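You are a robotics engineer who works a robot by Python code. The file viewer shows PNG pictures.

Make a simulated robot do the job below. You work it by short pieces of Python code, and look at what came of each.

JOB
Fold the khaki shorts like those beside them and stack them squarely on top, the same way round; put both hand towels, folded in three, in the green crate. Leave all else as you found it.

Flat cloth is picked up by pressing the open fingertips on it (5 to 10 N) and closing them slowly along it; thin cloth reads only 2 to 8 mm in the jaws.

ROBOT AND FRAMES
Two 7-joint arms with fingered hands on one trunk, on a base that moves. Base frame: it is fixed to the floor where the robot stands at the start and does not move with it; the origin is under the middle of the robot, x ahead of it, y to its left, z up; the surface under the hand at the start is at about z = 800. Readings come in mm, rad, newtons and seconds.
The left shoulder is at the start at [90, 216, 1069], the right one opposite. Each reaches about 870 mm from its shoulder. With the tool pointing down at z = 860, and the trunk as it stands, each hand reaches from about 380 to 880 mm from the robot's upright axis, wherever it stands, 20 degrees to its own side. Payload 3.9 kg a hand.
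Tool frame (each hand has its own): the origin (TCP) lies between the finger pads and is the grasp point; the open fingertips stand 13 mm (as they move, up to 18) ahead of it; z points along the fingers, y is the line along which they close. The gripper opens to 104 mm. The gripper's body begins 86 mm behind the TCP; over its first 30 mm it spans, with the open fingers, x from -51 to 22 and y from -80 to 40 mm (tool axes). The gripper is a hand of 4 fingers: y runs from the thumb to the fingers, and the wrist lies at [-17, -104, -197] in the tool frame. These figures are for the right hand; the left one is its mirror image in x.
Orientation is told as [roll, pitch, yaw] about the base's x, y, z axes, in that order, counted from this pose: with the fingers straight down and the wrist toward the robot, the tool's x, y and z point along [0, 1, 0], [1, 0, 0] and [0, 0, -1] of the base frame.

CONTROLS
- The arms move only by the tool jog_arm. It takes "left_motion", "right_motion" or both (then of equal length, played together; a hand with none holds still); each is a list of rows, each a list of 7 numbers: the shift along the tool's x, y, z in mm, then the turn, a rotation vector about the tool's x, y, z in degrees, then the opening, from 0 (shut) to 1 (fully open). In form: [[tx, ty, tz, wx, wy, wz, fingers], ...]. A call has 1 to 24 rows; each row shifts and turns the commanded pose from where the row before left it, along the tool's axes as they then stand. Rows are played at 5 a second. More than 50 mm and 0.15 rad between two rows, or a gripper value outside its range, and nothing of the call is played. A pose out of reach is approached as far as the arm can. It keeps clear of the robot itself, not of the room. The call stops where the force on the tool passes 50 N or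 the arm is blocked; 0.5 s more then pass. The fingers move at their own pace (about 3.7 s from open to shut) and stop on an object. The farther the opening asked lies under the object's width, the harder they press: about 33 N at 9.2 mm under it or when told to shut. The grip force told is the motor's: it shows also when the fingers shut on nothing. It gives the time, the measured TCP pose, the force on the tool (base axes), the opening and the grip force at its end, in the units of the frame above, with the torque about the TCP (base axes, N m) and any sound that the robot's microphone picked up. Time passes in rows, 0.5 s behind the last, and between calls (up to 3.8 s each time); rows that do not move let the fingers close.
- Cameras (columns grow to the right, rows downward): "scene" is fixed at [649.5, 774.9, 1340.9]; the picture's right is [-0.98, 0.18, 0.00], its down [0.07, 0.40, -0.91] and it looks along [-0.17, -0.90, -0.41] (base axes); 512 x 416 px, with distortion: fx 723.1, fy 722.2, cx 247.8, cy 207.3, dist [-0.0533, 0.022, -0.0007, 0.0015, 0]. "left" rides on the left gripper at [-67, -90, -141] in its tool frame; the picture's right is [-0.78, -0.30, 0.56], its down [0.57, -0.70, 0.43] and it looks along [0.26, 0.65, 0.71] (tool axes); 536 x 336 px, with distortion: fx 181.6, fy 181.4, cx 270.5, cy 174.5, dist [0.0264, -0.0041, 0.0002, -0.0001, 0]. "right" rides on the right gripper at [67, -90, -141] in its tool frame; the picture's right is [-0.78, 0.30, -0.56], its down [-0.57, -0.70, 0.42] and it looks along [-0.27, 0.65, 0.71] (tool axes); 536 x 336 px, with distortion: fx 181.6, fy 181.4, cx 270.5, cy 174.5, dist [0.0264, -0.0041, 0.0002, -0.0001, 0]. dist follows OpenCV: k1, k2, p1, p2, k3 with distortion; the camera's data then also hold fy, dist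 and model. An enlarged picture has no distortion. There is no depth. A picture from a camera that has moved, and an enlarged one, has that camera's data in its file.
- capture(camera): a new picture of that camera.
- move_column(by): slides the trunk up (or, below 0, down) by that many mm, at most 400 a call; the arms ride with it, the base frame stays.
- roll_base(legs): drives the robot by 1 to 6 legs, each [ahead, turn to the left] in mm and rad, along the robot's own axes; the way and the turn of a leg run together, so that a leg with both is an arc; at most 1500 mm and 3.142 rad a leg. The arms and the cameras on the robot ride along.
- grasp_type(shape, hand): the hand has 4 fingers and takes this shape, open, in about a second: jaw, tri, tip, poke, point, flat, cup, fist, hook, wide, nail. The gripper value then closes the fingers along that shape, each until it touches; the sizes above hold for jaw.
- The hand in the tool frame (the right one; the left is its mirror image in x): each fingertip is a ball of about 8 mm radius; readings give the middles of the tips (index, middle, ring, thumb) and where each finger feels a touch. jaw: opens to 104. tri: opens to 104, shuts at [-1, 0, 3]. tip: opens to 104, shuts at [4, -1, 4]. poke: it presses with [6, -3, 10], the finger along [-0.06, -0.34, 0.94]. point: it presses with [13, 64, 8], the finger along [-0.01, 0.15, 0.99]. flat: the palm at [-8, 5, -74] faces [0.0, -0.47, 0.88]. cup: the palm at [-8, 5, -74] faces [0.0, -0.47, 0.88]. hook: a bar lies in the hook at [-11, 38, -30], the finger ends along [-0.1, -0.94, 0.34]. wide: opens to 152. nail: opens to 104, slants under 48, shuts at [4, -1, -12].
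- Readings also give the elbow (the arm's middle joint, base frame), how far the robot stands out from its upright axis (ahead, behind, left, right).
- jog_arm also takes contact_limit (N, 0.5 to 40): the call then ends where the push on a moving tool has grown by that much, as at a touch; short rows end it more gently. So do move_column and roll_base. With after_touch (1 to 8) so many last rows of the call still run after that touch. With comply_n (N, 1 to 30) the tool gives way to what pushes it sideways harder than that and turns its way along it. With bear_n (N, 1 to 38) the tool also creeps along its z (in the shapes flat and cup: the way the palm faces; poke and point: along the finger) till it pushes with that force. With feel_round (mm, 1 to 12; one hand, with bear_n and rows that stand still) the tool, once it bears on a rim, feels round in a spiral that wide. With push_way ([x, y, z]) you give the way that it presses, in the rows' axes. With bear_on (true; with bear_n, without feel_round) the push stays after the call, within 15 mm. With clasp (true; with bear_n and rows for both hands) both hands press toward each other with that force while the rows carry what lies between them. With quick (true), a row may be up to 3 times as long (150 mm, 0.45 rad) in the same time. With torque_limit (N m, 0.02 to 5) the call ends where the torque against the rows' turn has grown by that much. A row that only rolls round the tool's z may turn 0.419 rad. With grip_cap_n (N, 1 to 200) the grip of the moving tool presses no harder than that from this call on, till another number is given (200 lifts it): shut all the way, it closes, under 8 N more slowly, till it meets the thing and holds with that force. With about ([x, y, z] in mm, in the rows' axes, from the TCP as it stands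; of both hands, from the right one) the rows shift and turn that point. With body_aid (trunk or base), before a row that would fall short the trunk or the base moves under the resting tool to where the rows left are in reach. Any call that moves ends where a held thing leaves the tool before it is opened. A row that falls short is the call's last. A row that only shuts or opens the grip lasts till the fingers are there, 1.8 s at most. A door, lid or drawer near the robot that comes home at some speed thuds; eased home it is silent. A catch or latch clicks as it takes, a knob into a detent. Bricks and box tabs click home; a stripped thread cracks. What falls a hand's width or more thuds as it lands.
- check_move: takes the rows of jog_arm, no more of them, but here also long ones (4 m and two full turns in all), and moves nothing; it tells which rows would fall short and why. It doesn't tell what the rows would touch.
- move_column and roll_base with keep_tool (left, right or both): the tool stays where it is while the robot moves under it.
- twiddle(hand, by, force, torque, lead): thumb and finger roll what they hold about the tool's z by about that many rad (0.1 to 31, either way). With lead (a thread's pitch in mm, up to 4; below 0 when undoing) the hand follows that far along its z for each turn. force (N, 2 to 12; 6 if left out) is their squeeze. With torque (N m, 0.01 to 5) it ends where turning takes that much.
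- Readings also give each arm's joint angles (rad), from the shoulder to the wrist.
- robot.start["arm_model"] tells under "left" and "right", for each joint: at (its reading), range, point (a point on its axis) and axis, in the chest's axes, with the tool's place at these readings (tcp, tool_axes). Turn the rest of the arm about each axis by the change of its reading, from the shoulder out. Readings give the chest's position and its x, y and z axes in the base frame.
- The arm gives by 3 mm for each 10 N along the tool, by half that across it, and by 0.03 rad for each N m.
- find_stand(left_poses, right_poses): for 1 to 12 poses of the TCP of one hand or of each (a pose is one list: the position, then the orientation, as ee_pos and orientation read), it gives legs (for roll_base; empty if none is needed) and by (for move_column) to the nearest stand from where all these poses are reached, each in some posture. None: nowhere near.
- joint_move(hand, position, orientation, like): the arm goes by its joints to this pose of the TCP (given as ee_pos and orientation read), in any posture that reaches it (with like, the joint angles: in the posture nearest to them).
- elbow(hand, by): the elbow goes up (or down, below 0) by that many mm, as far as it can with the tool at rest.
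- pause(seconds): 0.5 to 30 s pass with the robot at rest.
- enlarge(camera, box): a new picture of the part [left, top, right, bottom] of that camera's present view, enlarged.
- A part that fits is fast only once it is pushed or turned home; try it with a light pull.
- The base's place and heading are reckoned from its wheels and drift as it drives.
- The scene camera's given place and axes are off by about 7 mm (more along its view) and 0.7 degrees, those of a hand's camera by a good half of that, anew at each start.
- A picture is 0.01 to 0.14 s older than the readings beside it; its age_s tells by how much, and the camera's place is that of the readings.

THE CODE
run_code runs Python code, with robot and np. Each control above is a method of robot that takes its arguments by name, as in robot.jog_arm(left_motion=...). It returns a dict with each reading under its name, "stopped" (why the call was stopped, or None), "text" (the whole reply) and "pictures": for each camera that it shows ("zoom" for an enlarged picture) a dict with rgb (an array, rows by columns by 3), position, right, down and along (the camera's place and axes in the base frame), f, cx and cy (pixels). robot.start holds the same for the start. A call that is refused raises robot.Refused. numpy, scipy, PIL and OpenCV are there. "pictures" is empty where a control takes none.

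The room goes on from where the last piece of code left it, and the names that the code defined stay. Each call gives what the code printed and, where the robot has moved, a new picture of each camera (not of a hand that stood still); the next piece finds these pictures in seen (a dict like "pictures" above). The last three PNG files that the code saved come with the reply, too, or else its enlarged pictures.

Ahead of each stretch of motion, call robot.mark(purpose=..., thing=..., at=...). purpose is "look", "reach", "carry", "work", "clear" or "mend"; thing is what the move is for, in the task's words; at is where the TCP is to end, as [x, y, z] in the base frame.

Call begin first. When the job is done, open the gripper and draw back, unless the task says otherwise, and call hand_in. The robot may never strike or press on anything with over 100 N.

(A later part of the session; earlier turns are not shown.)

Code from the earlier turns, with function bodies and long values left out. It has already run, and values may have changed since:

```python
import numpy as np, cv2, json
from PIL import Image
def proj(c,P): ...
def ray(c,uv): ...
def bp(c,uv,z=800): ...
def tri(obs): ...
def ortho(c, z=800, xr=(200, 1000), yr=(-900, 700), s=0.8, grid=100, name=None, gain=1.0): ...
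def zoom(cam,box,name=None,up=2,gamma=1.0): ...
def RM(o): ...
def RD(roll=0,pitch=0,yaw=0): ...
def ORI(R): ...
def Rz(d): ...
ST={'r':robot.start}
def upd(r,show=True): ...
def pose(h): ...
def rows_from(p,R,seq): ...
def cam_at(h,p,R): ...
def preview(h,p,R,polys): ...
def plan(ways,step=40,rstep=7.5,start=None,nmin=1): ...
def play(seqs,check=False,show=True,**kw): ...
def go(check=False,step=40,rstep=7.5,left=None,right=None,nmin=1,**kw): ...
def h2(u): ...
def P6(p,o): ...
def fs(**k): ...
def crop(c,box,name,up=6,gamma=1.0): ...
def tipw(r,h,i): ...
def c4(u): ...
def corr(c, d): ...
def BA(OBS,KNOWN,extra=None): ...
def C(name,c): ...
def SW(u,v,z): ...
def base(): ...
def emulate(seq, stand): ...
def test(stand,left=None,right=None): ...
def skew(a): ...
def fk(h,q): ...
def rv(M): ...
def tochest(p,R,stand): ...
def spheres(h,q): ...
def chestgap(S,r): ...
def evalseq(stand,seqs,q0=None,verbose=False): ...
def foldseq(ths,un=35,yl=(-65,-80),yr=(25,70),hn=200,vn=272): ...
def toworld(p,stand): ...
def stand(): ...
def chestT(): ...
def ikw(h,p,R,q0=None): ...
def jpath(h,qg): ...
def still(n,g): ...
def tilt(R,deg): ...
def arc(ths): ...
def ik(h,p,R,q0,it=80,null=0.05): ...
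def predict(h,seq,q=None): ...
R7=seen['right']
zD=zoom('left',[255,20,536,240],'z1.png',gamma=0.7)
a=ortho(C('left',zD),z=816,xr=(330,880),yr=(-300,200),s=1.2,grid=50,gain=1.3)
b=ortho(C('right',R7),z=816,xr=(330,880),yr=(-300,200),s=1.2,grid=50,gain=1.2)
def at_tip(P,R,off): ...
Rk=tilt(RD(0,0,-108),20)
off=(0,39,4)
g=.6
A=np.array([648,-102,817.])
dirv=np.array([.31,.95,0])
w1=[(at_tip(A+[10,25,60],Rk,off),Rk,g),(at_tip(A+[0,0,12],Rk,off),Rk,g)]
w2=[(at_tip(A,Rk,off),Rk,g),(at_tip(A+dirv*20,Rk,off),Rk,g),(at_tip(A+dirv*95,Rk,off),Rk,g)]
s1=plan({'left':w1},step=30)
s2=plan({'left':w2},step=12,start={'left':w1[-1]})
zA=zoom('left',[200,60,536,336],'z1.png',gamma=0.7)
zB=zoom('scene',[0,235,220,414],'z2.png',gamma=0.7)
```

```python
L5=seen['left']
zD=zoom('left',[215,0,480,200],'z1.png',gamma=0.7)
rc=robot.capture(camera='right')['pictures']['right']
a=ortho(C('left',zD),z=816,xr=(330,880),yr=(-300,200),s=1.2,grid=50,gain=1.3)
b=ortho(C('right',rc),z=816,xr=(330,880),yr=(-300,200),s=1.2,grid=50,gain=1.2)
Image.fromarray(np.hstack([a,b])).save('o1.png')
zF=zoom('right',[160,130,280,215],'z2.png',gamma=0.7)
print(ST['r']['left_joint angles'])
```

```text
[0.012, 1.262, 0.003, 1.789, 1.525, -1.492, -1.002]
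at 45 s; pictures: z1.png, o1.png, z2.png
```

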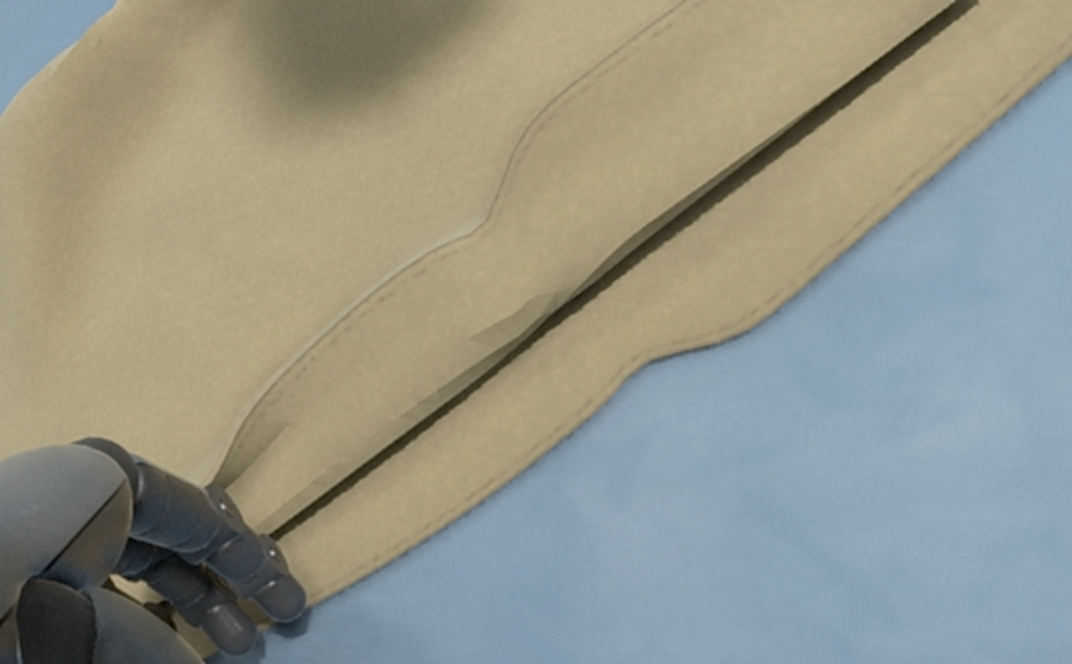

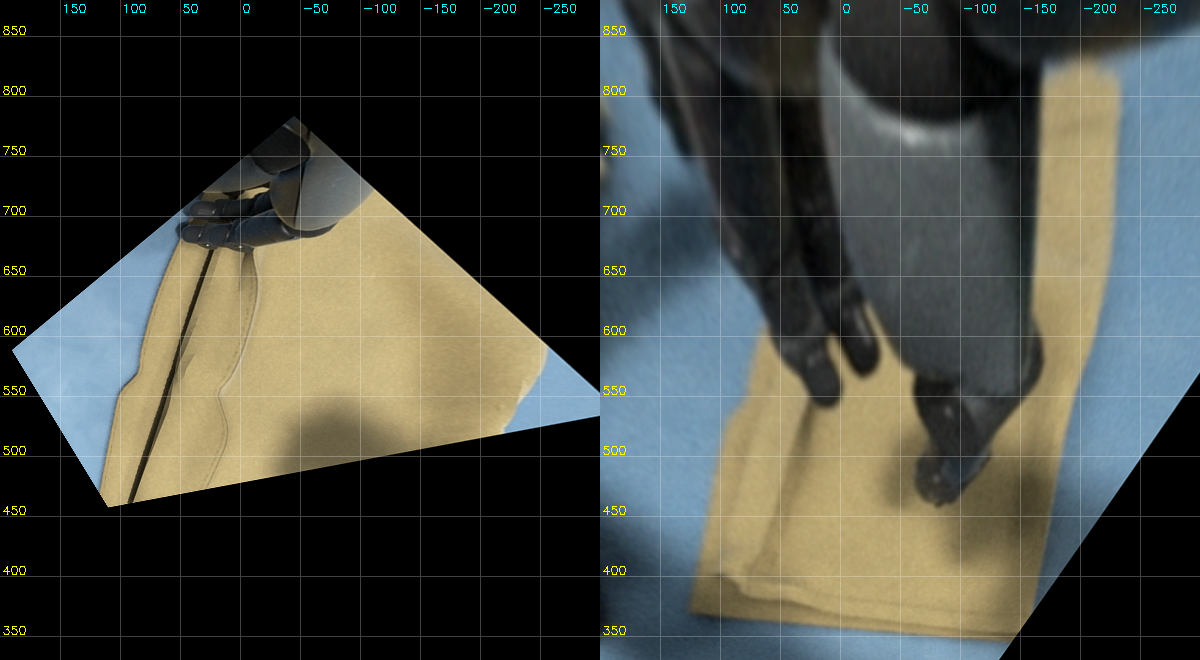

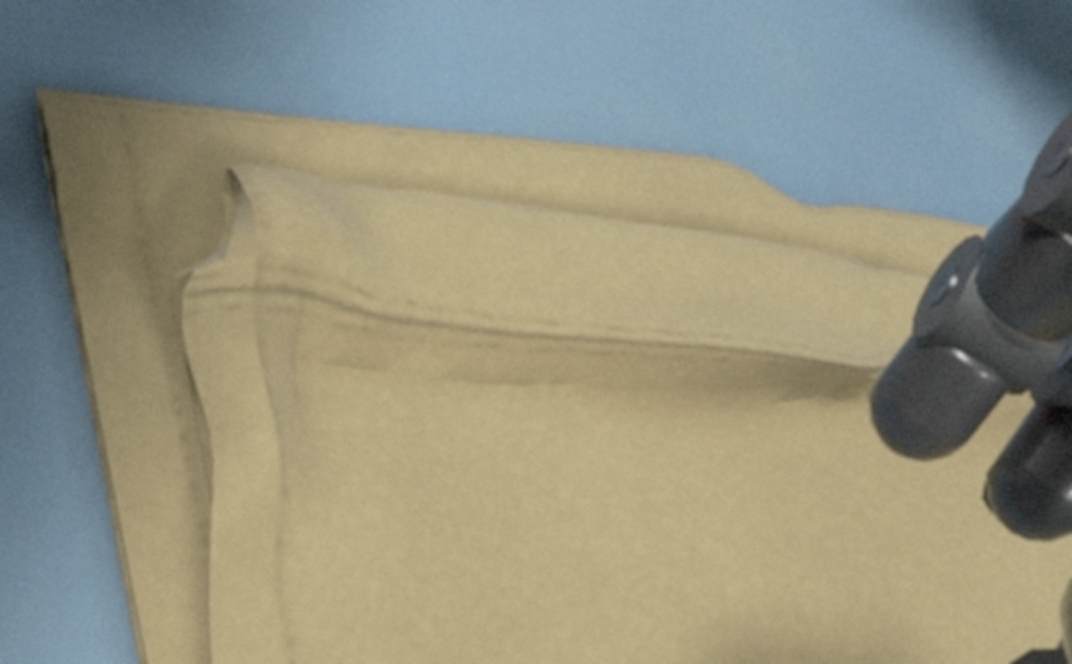

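```python
Rk2=tilt(RD(0,0,-103),42);d2=np.array([.22,.975,0]);A2=np.array([490,-5,818.])
def tp(s,dz): return (at_tip(A2+d2*s+[0,0,dz],Rk2,off),Rk2,g)
p,R=pose('left')
w1=[(p+[-30,-15,55],tilt(RD(0,0,-107),25),g),tp(-10,55),tp(-5,10)]
pr,Rr_=pose('right')
wr=[((430,-170,975),RD(0,0,28),.4),((470,-330,975),RD(0,0,10),.5),((475,-350,975),RD(0,0,8),.5)]
w2=[tp(5,0),tp(45,0),tp(62,8),tp(82,20),tp(108,22),tp(135,12),tp(160,6)]
s1=plan({'left':w1,'right':wr},step=35)
s2=plan({'left':w2},step=12,start={'left':w1[-1]})
full={'left':s1['left']+s2['left'],'right':s1['right']+[s1['right'][-1]]*len(s2['left'])}
play(full,check=True);predict('left',w1+w2[::2])
```

```text
26 rows; left hand would fall short: row 16, 17, 18, 19, 20, 21, 22 (row 16: joint 1, 4 at its end (1 is at the shoulder); short by 9.0 mm and 0.0 rad; another posture of the arm reaches the last pose; with body_aid the robot looks for a place from which the rows are in reach)
left fingertips at the last pose, as now bent (base frame): [[515.0, 153.0, 824.0], [535.0, 148.0, 824.0], [556.0, 141.0, 827.0], [537.0, 206.0, 877.0]]
right fingertips at the last pose, as now bent (base frame): [[501.0, -337.0, 971.0], [504.0, -357.0, 971.0], [508.0, -378.0, 975.0], [445.0, -354.0, 973.0]]
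left [675.  58. 888.] err 0 elbow [ 451.  320. 1120.] wrist [ 695.   64. 1110.] [-0.   1.5 -0.   2.   1.7 -1.4 -0.8]
left [494.  11. 902.] err 22 elbow [ 456.  277. 1017.] wrist [ 519.  -56. 1114.] [ 0.1  1.1 -0.2  2.5  1.3 -2.  -0.1]
left [495.  16. 857.] err 11 elbow [420. 282. 975.] wrist [ 509.  -46. 1069.] [-0.   1.  -0.2  2.5  1.  -2.  -0.2]
left [497.  26. 847.] err 9 elbow [404. 288. 965.] wrist [ 509.  -35. 1060.] [-0.1  1.  -0.2  2.5  1.  -2.  -0.3]
left [510.  81. 855.] err 18 elbow [368. 317. 970.] wrist [ 531.   20. 1065.] [-0.3  0.9  0.   2.5  1.  -2.  -0.5]
left [520. 126. 869.] err 20 elbow [343. 339. 982.] wrist [ 545.   67. 1080.] [-0.4  0.9  0.3  2.5  1.1 -2.  -0.6]
left [531. 177. 853.] err 4 elbow [288. 342. 962.] wrist [ 540.  120. 1068.] [-0.5  0.8  0.4  2.5  0.9 -2.  -0.8]
at 45 s; pictures: scene
```

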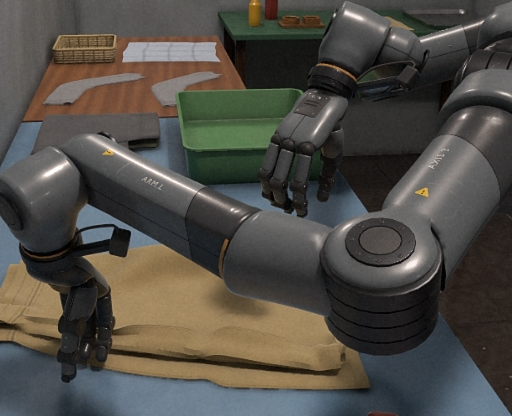

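```python
robot.mark(purpose='reach',thing='curled side edge of the khaki shorts',at=[580,20,900])
r=go(left=[(p+[-15,-5,45],tilt(RD(0,0,-107),22),g),((580,20,900),tilt(RD(0,0,-104),28),g)],right=[((450,-170,975),RD(0,0,25),.45),((560,-340,975),RD(0,0,0),.5)])
r=upd(robot.roll_base(legs=[[40,0.54]],keep_tool='both'))
print(r['robot x, y, heading'],r['left_joint angles'],r['right_joint angles'])
w1=[tp(-10,50),tp(-5,10)]
s1=plan({'left':w1},step=35);s2=plan({'left':w2},step=12,start={'left':w1[-1]})
full={'left':s1['left']+s2['left']};play(full,check=True);
```

```text
t 47.5 stopped: None
  left [580.2, 19.9, 899.3] [0.1, 28.4, -103.6] F [0.0, -0.6, 0.6] w 62.0 gf 0.1
  right [559.4, -340.0, 975.0] [-0.1, 0.3, -0.2] F [-0.3, 0.4, 0.5] w 51.1 gf 0.0
t 52.7 stopped: None
  left [580.5, 12.1, 899.2] [0.0, 28.5, -104.5] F [0.1, 0.2, 0.4] w 62.0 gf 0.0
  right [555.3, -347.2, 974.9] [0.0, 0.2, -0.9] F [0.1, 0.0, 0.5] w 51.1 gf 0.1
[93.8, -36.7, -0.146] [0.819, 0.819, -0.738, 2.084, 1.312, -1.759, -0.454] [0.339, 1.438, -0.291, 2.417, 1.03, -1.255, 0.904]
19 rows; every row is in reach
left fingertips at the last pose, as now bent (base frame): [[515.0, 153.0, 824.0], [535.0, 149.0, 824.0], [556.0, 141.0, 827.0], [537.0, 207.0, 877.0]]
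at 53 s; pictures: scene, right, left
```

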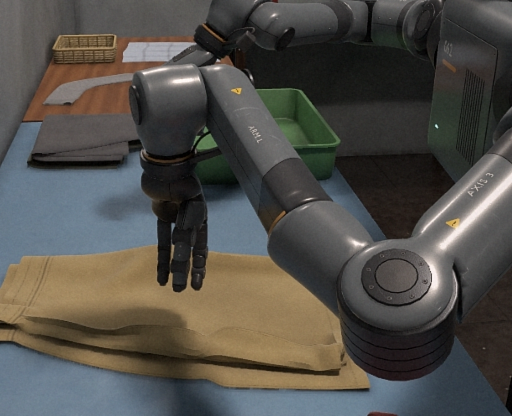

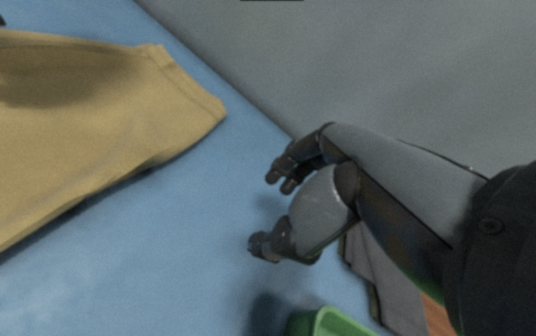

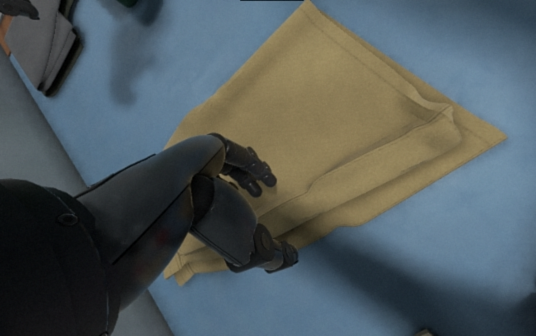

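```python
L6=seen['left']
zD=zoom('left',[280,60,520,250],'z1.png',gamma=0.7)
ortho(C('left',zD),z=824,xr=(330,700),yr=(-200,200),s=2,grid=20,gain=1.3,name='o1.png')
print(bp(C('left',L6),[(507,139)],806))
```

```text
[[379.3 126.  806. ]]
at 53 s; pictures: z1.png, o1.png
```

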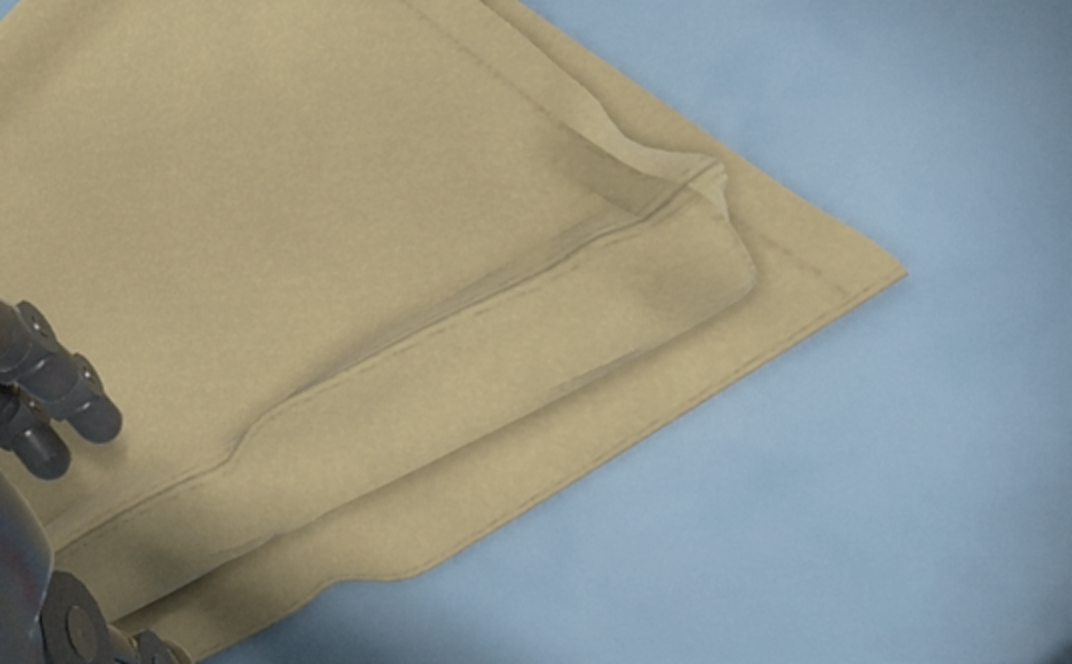

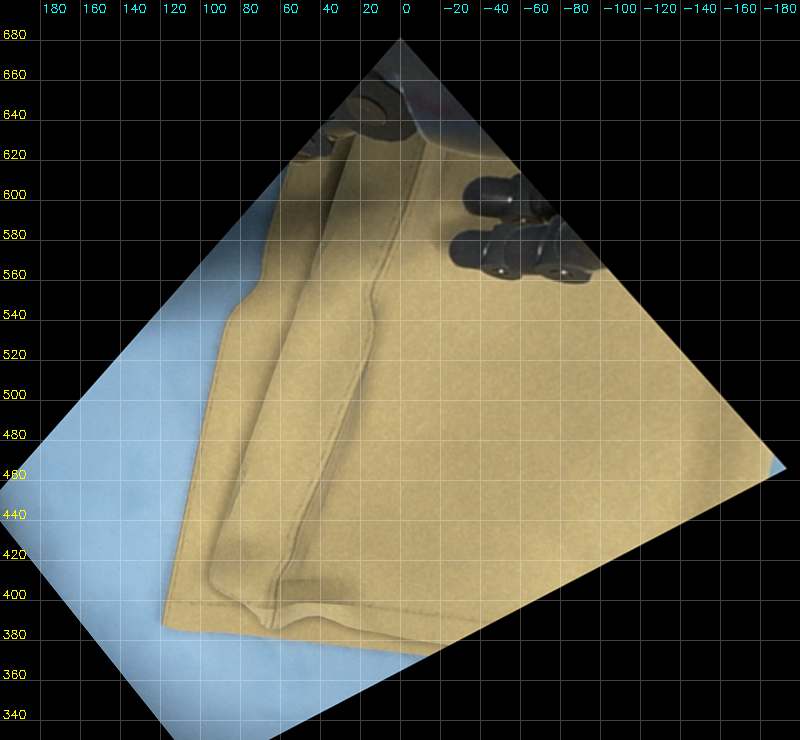

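```python
A2=np.array([492,-8,817.])
w1=[tp(-8,45),tp(-3,8)];w2=[tp(6,0),tp(52,0)]
s1=plan({'left':w1},step=30);s2=plan({'left':w2},step=11,start={'left':w1[-1]})
robot.mark(purpose='mend',thing='turn over the curled side edge of the khaki shorts',at=np.round(tp(150,4)[0]).tolist())
r=play({'left':s1['left']+s2['left']})
zA=zoom('left',[200,100,420,240],'z1.png',gamma=0.7);zB=zoom('scene',[150,270,330,416],'z2.png',gamma=0.7)
```

```text
t 55.2 stopped: None
  left [509.4, 67.8, 845.7] [0.2, 42.0, -102.9] F [0.4, -0.5, 0.7] w 62.4 gf 0.0
  right [554.7, -347.3, 974.9] [0.0, 0.2, -0.9] F [0.0, 0.1, 0.1] w 51.1 gf 0.0
at 55 s; pictures: scene, left, z1.png, z2.png
```

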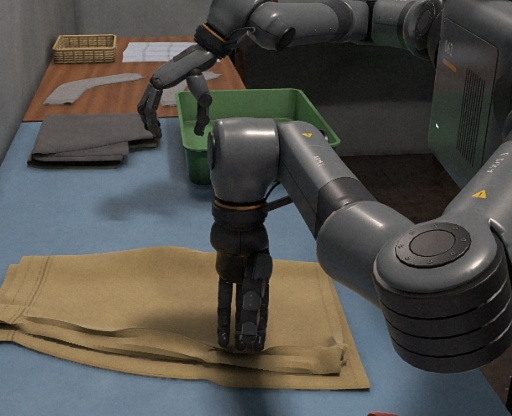

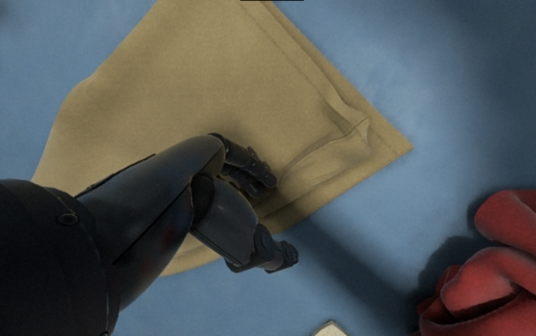

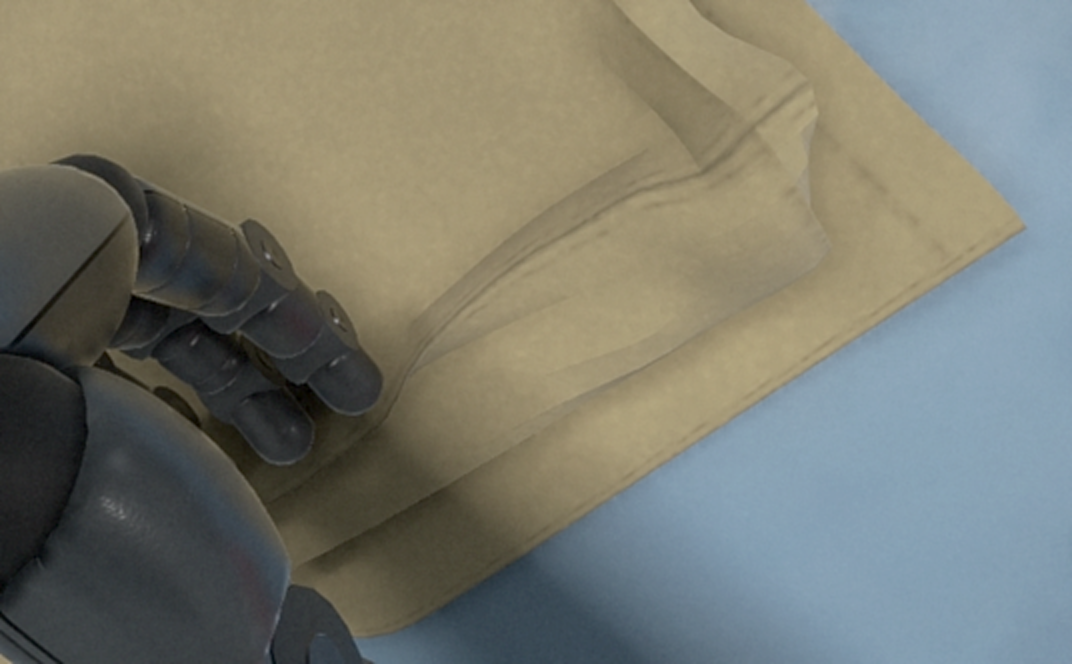

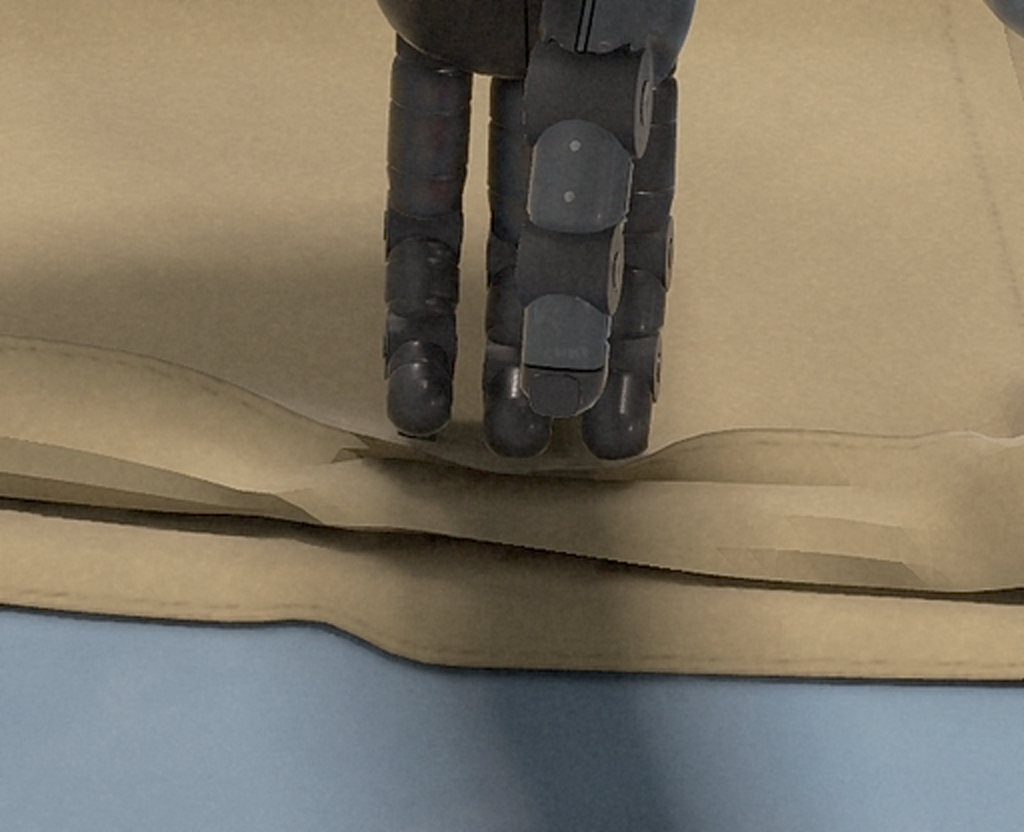

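```python
w=[tp(55,10),tp(62,21),tp(76,29),tp(90,29)]
r=go(left=w,step=7)
zA=zoom('left',[200,100,420,240],'z1.png',gamma=0.7);zB=zoom('scene',[150,270,330,416],'z2.png',gamma=0.7)
```

```text
t 57.3 stopped: None
  left [517.5, 105.7, 875.6] [0.1, 42.0, -102.8] F [0.6, 0.0, 0.5] w 62.4 gf 0.1
  right [554.7, -347.4, 974.8] [0.0, 0.2, -0.9] F [0.1, 0.3, 0.1] w 51.1 gf 0.0
at 57 s; pictures: scene, left, z1.png, z2.png
```

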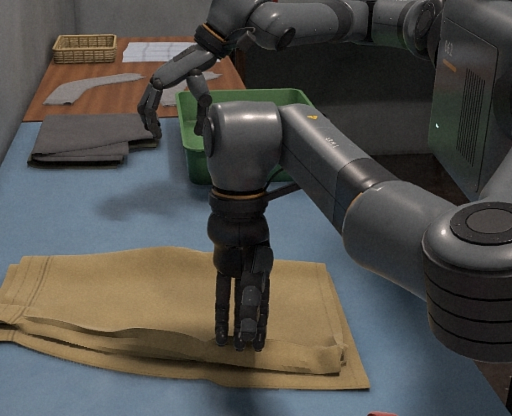

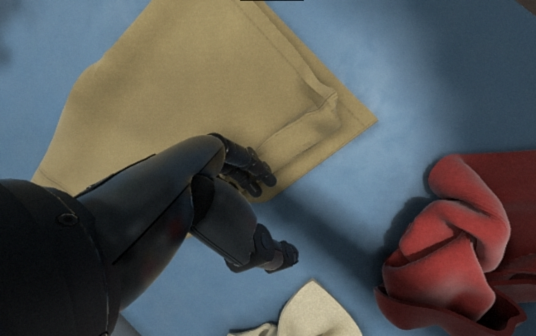

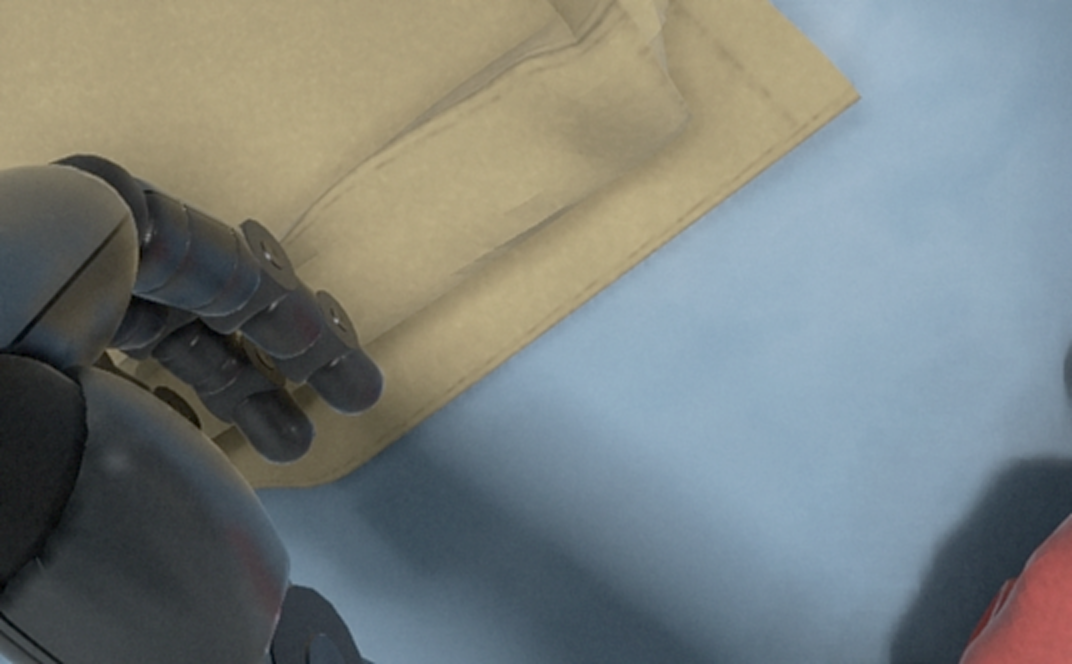

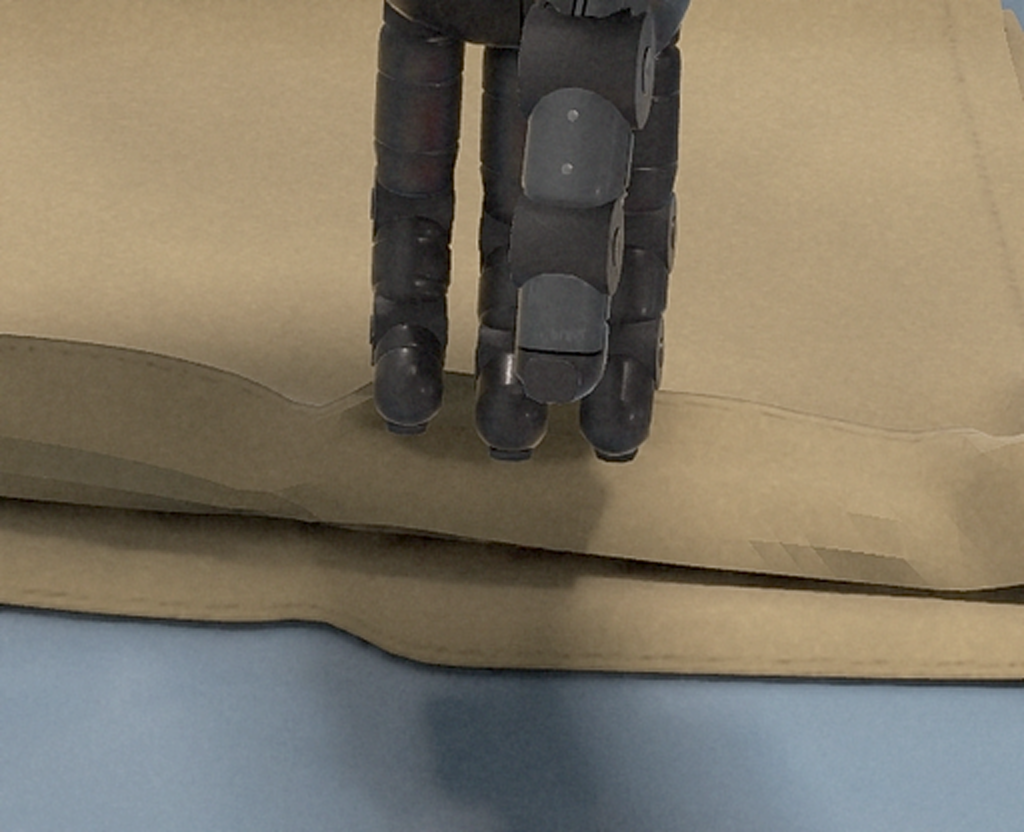

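```python
zR=zoom('right',[100,20,240,130],'z1.png',gamma=0.7);zS=zoom('scene',[0,280,100,361],'z2.png',gamma=0.7);zT=zoom('scene',[290,315,380,388],'z3.png',gamma=0.7)
zU=zoom('left',[290,60,390,160])
```

```text
at 57 s; pictures: z1.png, z2.png, z3.png
```

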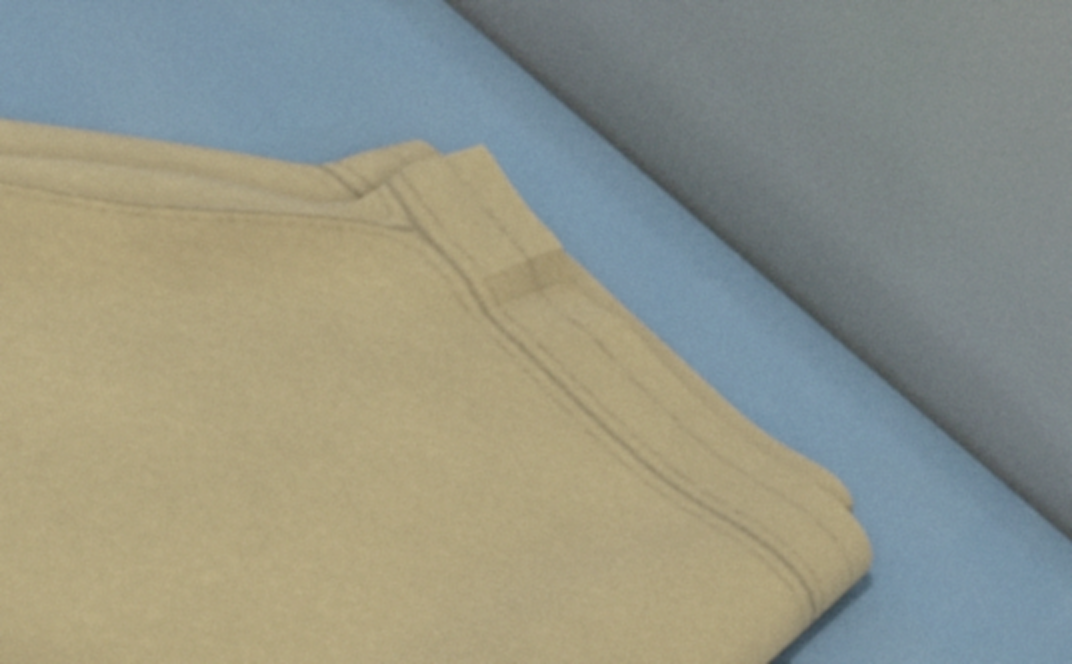

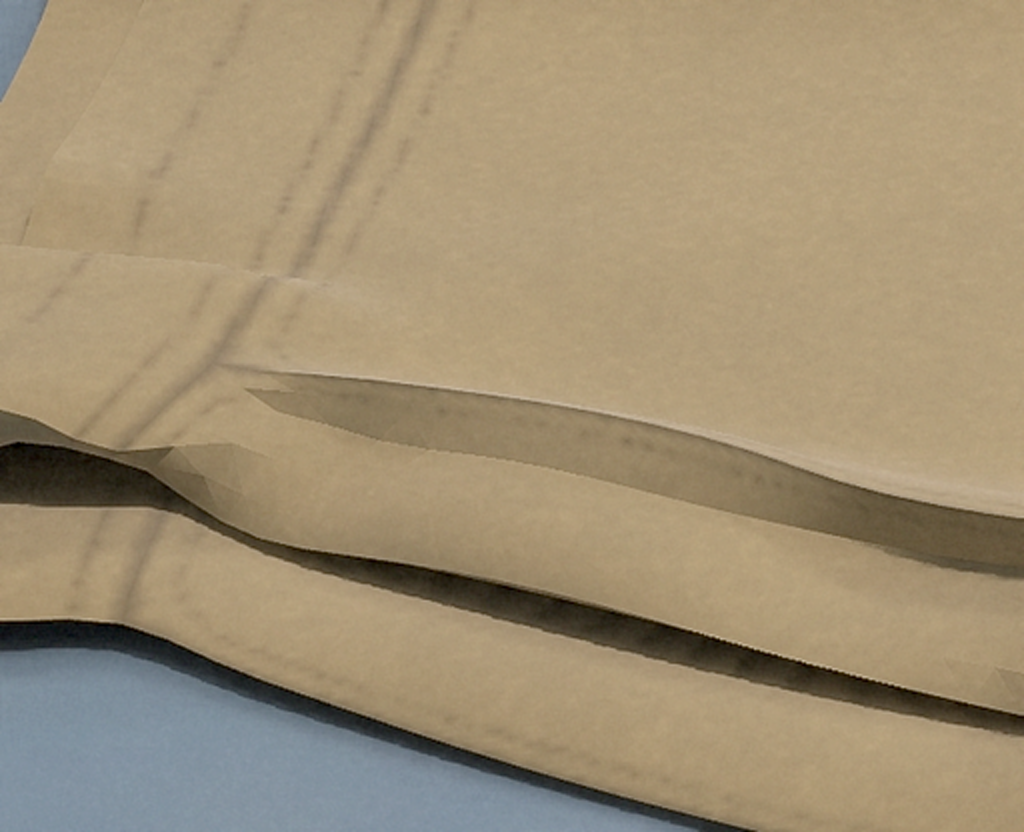

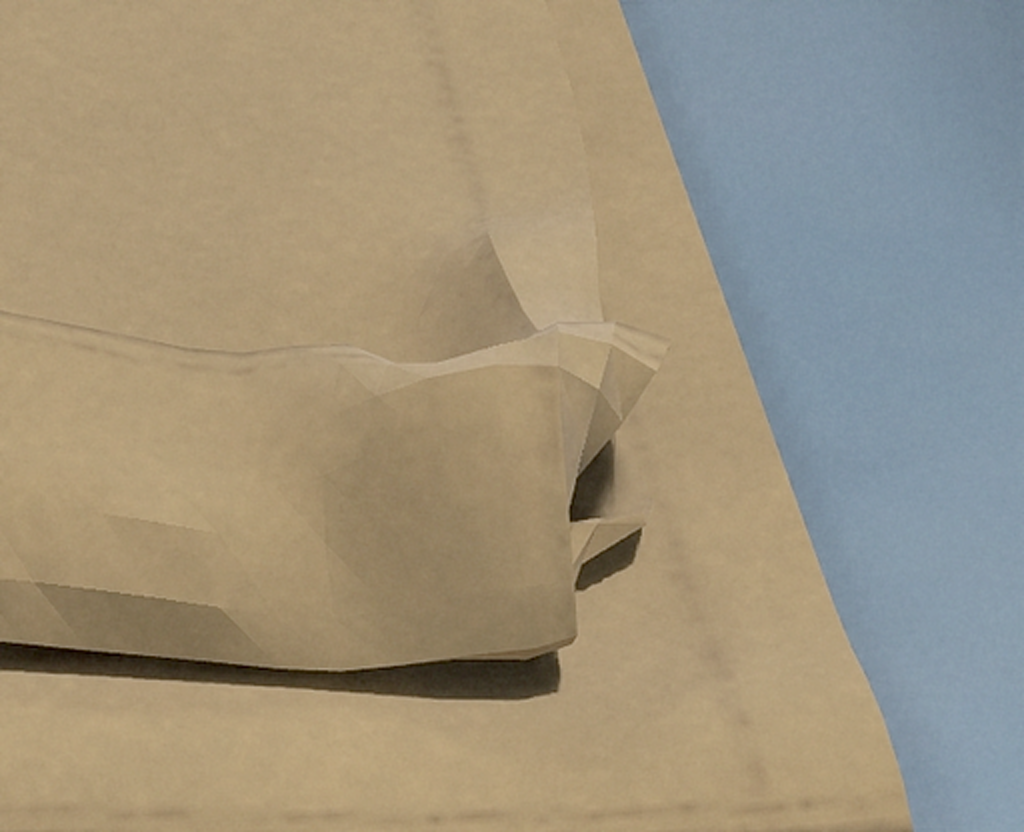

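```python
rc=robot.capture(camera='right')['pictures']['right']
a=ortho(C('right',zR),z=812,xr=(650,880),yr=(-280,20),s=2,grid=20,gain=1.2)
b=ortho(C('scene',robot.capture(camera='scene')['pictures']['scene']),z=812,xr=(650,880),yr=(-280,20),s=2,grid=20,gain=1.3)
Image.fromarray(np.hstack([a,b])).save('o1.png')
zV=zoom('scene',[0,240,100,321],'z1.png',gamma=0.7)
cR,cS=C('right',zR),C('scene',zS)
print('seam/band',tri([(cR,h2((410,228))),(cS,h2((220,365)))]))
print('band at hump',tri([(cR,h2((470,278))),(cS,h2((272,275)))]))
print('band at fold',tri([(cR,h2((392,180))),(cS,h2((118,447)))]))
print('band bottom edge',tri([(cR,h2((327,163))),(cS,h2((125,622)))]))
```

```text
seam/band (array([788.4, -71.7, 821.4]), array([2.4, 2.4]))
band at hump (array([784.8, -93.7, 821.8]), array([1.3, 1.3]))
band at fold (array([800.3, -56.1, 821.1]), array([1.3, 1.3]))
band bottom edge (array([799.3, -34.9, 809.4]), array([0.3, 0.3]))
at 57 s; pictures: o1.png, z1.png
```

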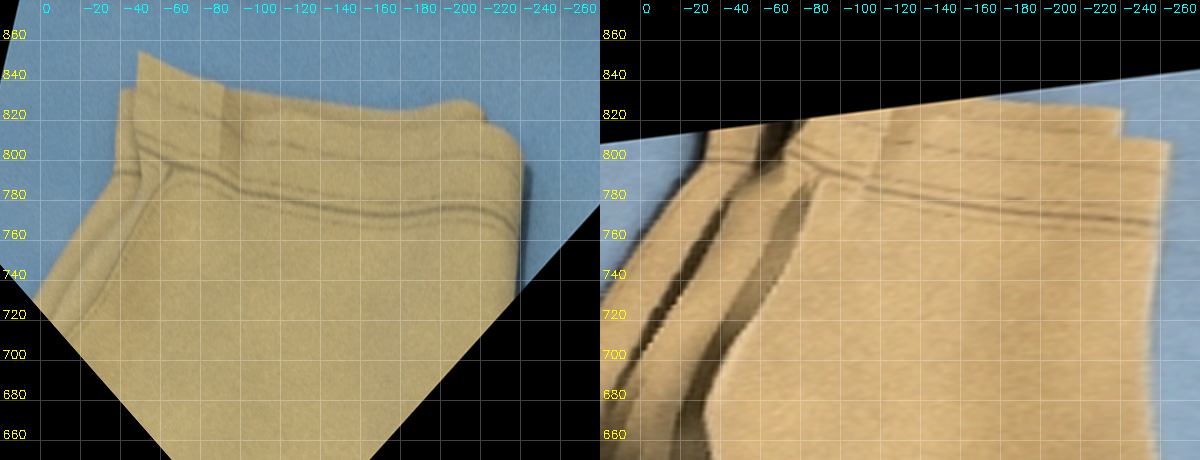

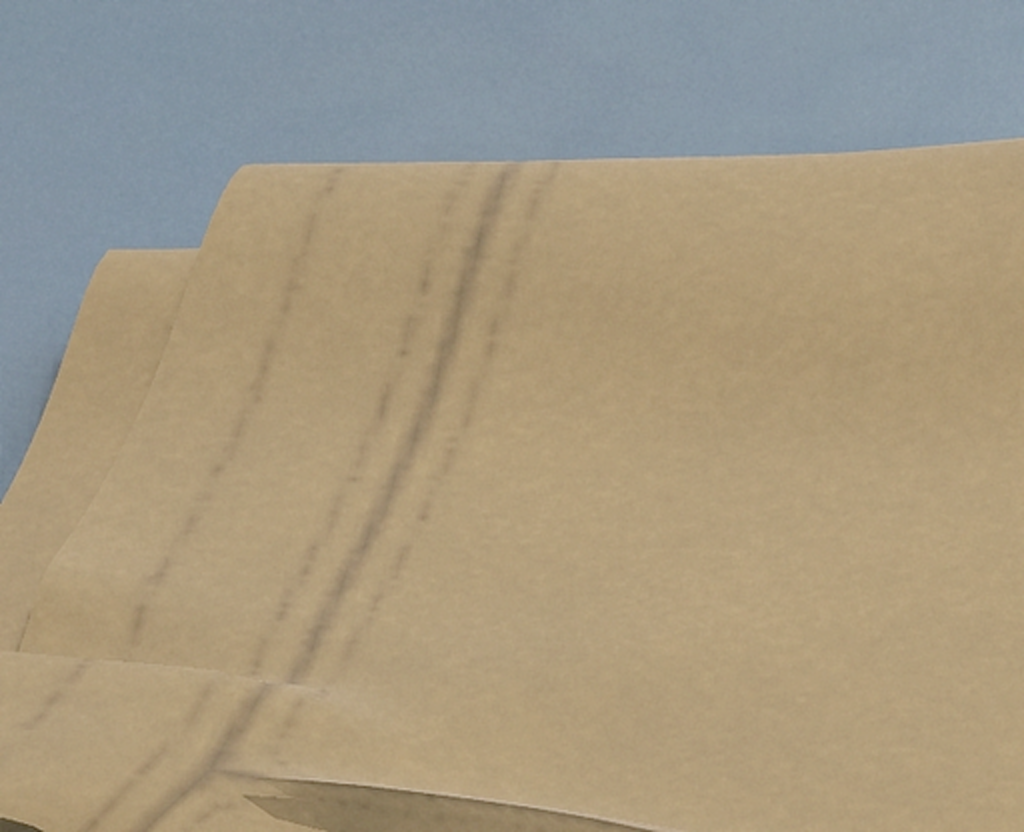

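```python
YL,YR=-21,9
Lw=[((590,70,915),tilt(RD(0,0,-85),28),.6),((740,-30,905),tilt(RD(0,0,-40),5),.6),((803,-66,862),RD(0,0,YL),.6)]
Rw=[((620,-310,965),RD(0,0,2),.6),((740,-235,915),RD(0,0,7),.6),((792,-214,862),RD(0,0,YR),.6)]
go(left=Lw+[((818,-70,815),RD(0,0,YL),.6)],right=Rw+[((803,-213,815),RD(0,0,YR),.6)],check=True)
predict('left',Lw);predict('right',Rw)
```

```text
14 rows; every row is in reach
left fingertips at the last pose, as now bent (base frame): [[851.0, -93.0, 810.0], [858.0, -74.0, 810.0], [866.0, -53.0, 814.0], [781.0, -56.0, 811.0]]
right fingertips at the last pose, as now bent (base frame): [[834.0, -198.0, 812.0], [838.0, -219.0, 812.0], [842.0, -239.0, 816.0], [770.0, -218.0, 812.0]]
left [590  70 915] err 0 elbow [ 420.  370. 1126.] wrist [ 607.   71. 1137.] [ 1.   1.2 -0.9  2.1  1.5 -1.5 -0.2]
left [740 -30 905] err 0 elbow [ 459.  309. 1087.] wrist [ 684.   39. 1110.] [ 1.1  0.9 -1.   1.8  1.1 -1.1  0.5]
left [803 -66 862] err 0 elbow [ 477.  248. 1059.] wrist [ 712.  -13. 1058.] [ 1.1  0.7 -1.1  1.5  0.8 -1.   0.9]
right [ 620 -310  965] err 0 elbow [ 239. -535. 1088.] wrist [ 516. -330. 1161.] [ 0.7  1.2 -0.6  2.2  0.9 -1.3  0.9]
right [ 740 -235  915] err 0 elbow [ 348. -456. 1061.] wrist [ 638. -264. 1111.] [ 1.   0.8 -0.9  1.7  0.8 -1.2  0.8]
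right [ 792 -214  862] err 0 elbow [ 379. -408. 1049.] wrist [ 691. -247. 1058.] [ 1.1  0.6 -1.   1.4  0.8 -1.   0.7]
at 57 s; pictures: scene
```

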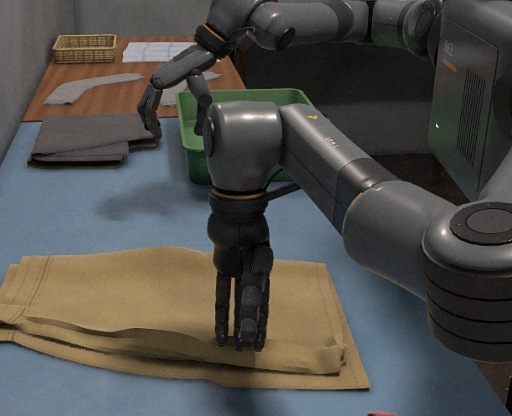

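```python
robot.mark(purpose='reach',thing='waistband of the khaki shorts',at=[803,-66,862])
r=go(left=Lw,right=Rw,step=38)
zl=zoom('left',[220,100,420,300],'z1.png',gamma=0.7);zr=zoom('right',[120,100,320,300],'z2.png',gamma=0.7)
a=ortho(C('left',seen['left']),z=812,xr=(680,900),yr=(-290,10),s=2,grid=20,gain=1.4)
b=ortho(C('right',seen['right']),z=812,xr=(680,900),yr=(-290,10),s=2,grid=20,gain=1.3)
Image.fromarray(np.hstack([a,b])).save('o1.png')
```

```text
t 61.0 stopped: None
  left [803.7, -66.0, 860.4] [-0.2, 0.3, -21.1] F [0.6, -0.2, 0.0] w 62.4 gf 0.1
  right [793.2, -213.4, 861.5] [-0.1, -0.1, 8.7] F [0.2, -0.1, 0.1] w 60.1 gf 0.0
at 61 s; pictures: scene, right, left, z1.png, z2.png, o1.png
```

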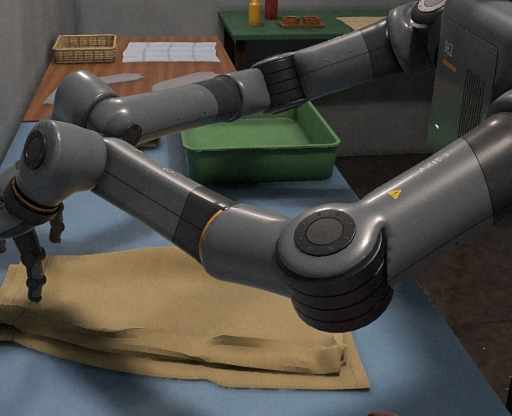

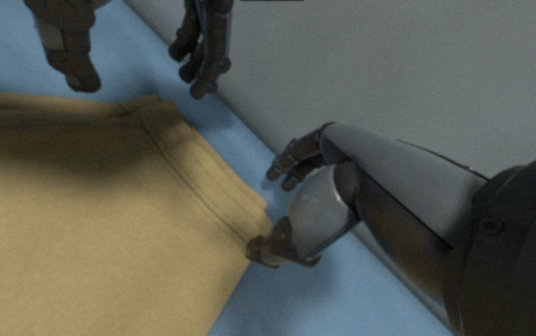

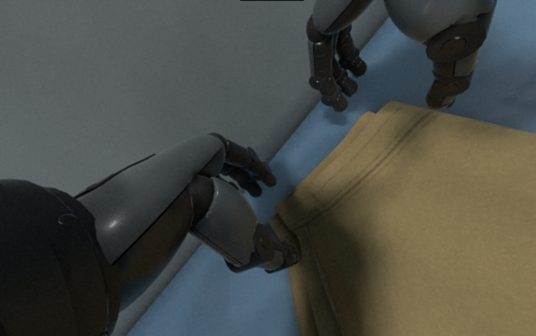

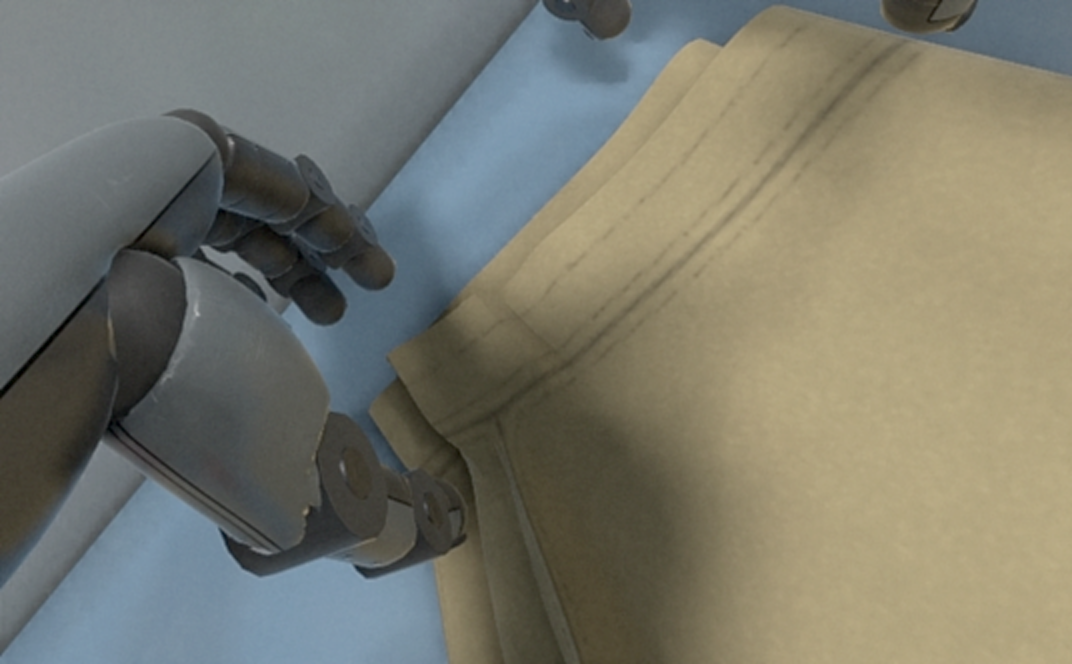

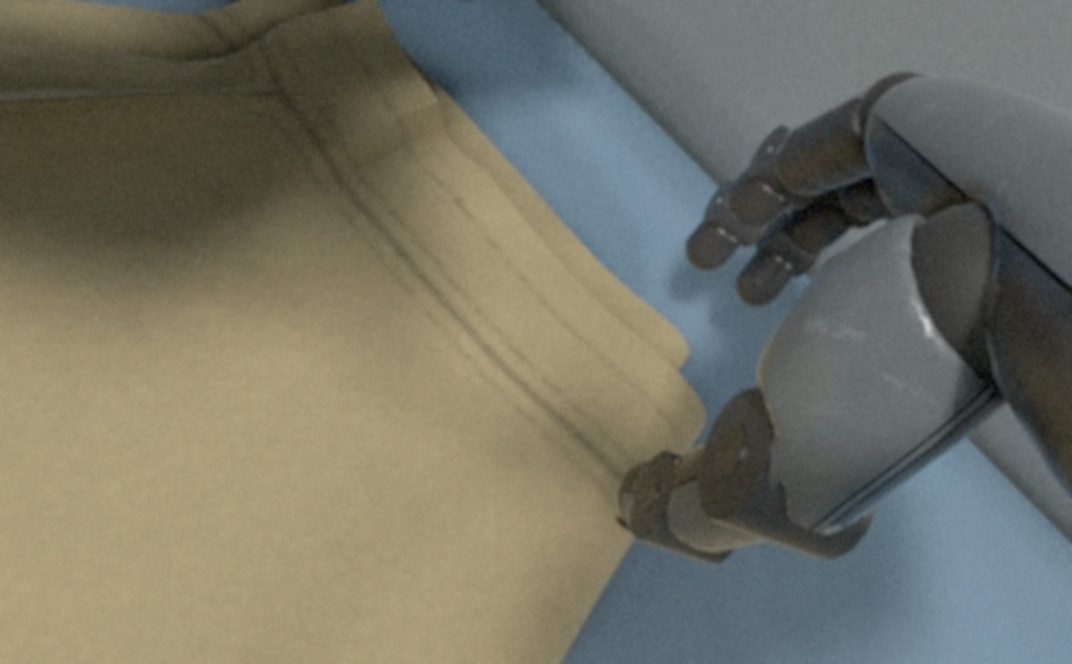

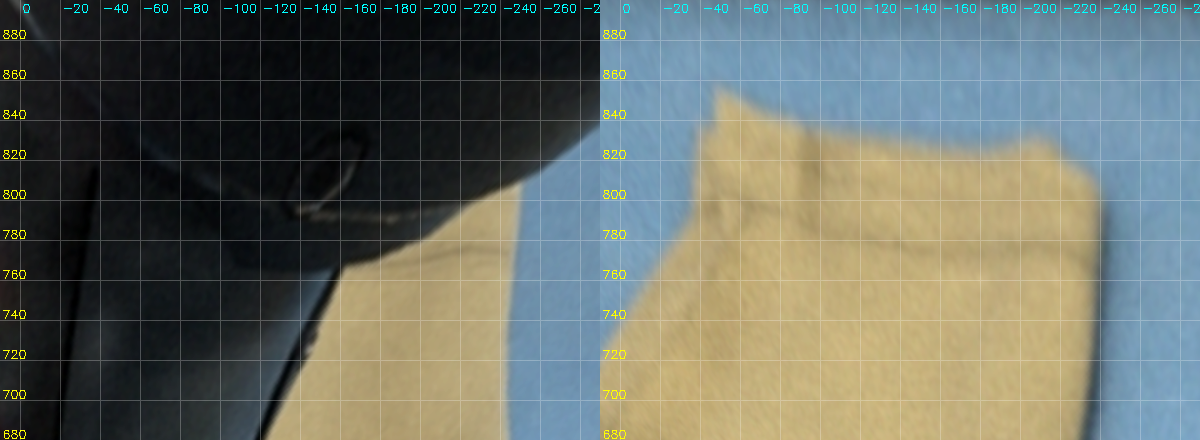

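```python
def cap(n): return robot.capture(camera=n)['pictures'][n]
cl,cr=C('left',zl),C('right',zr)
print('inner fold corner',tri([(cl,h2((700,40))),(cr,h2((688,352)))]))
print('outer fold corner',tri([(cl,h2((778,6))),(cr,h2((703,405)))]))
print('seam/band',tri([(cl,h2((497,415))),(cr,h2((285,93)))]))
print('hump edge',tri([(cl,h2((478,295))),(cr,h2((438,100)))]))
print('top corner',tri([(cl,h2((388,355))),(cr,h2((378,-3)))]))
print('bottom corner',bp(cl,[h2((370,410))],814))
a=ortho(cl,z=814,xr=(720,900),yr=(-270,0),s=2.2,grid=20,gain=1.4)
b=ortho(cr,z=814,xr=(720,900),yr=(-270,0),s=2.2,grid=20,gain=1.3)
Image.fromarray(np.hstack([a,b])).save('o1.png')
```

```text
inner fold corner (array([ 816.9, -222.9,  821.4]), array([0.1, 0.1]))
outer fold corner (array([ 796.1, -232.8,  832.6]), array([0.6, 0.6]))
seam/band (array([784.1, -79.8, 833.2]), array([0.1, 0.1]))
hump edge (array([ 813.3, -105.1,  837.8]), array([0.5, 0.5]))
top corner (array([823.7, -71.1, 842.3]), array([0.7, 0.7]))
bottom corner [[834.9 -46.7 814. ]]
at 61 s; pictures: o1.png
```

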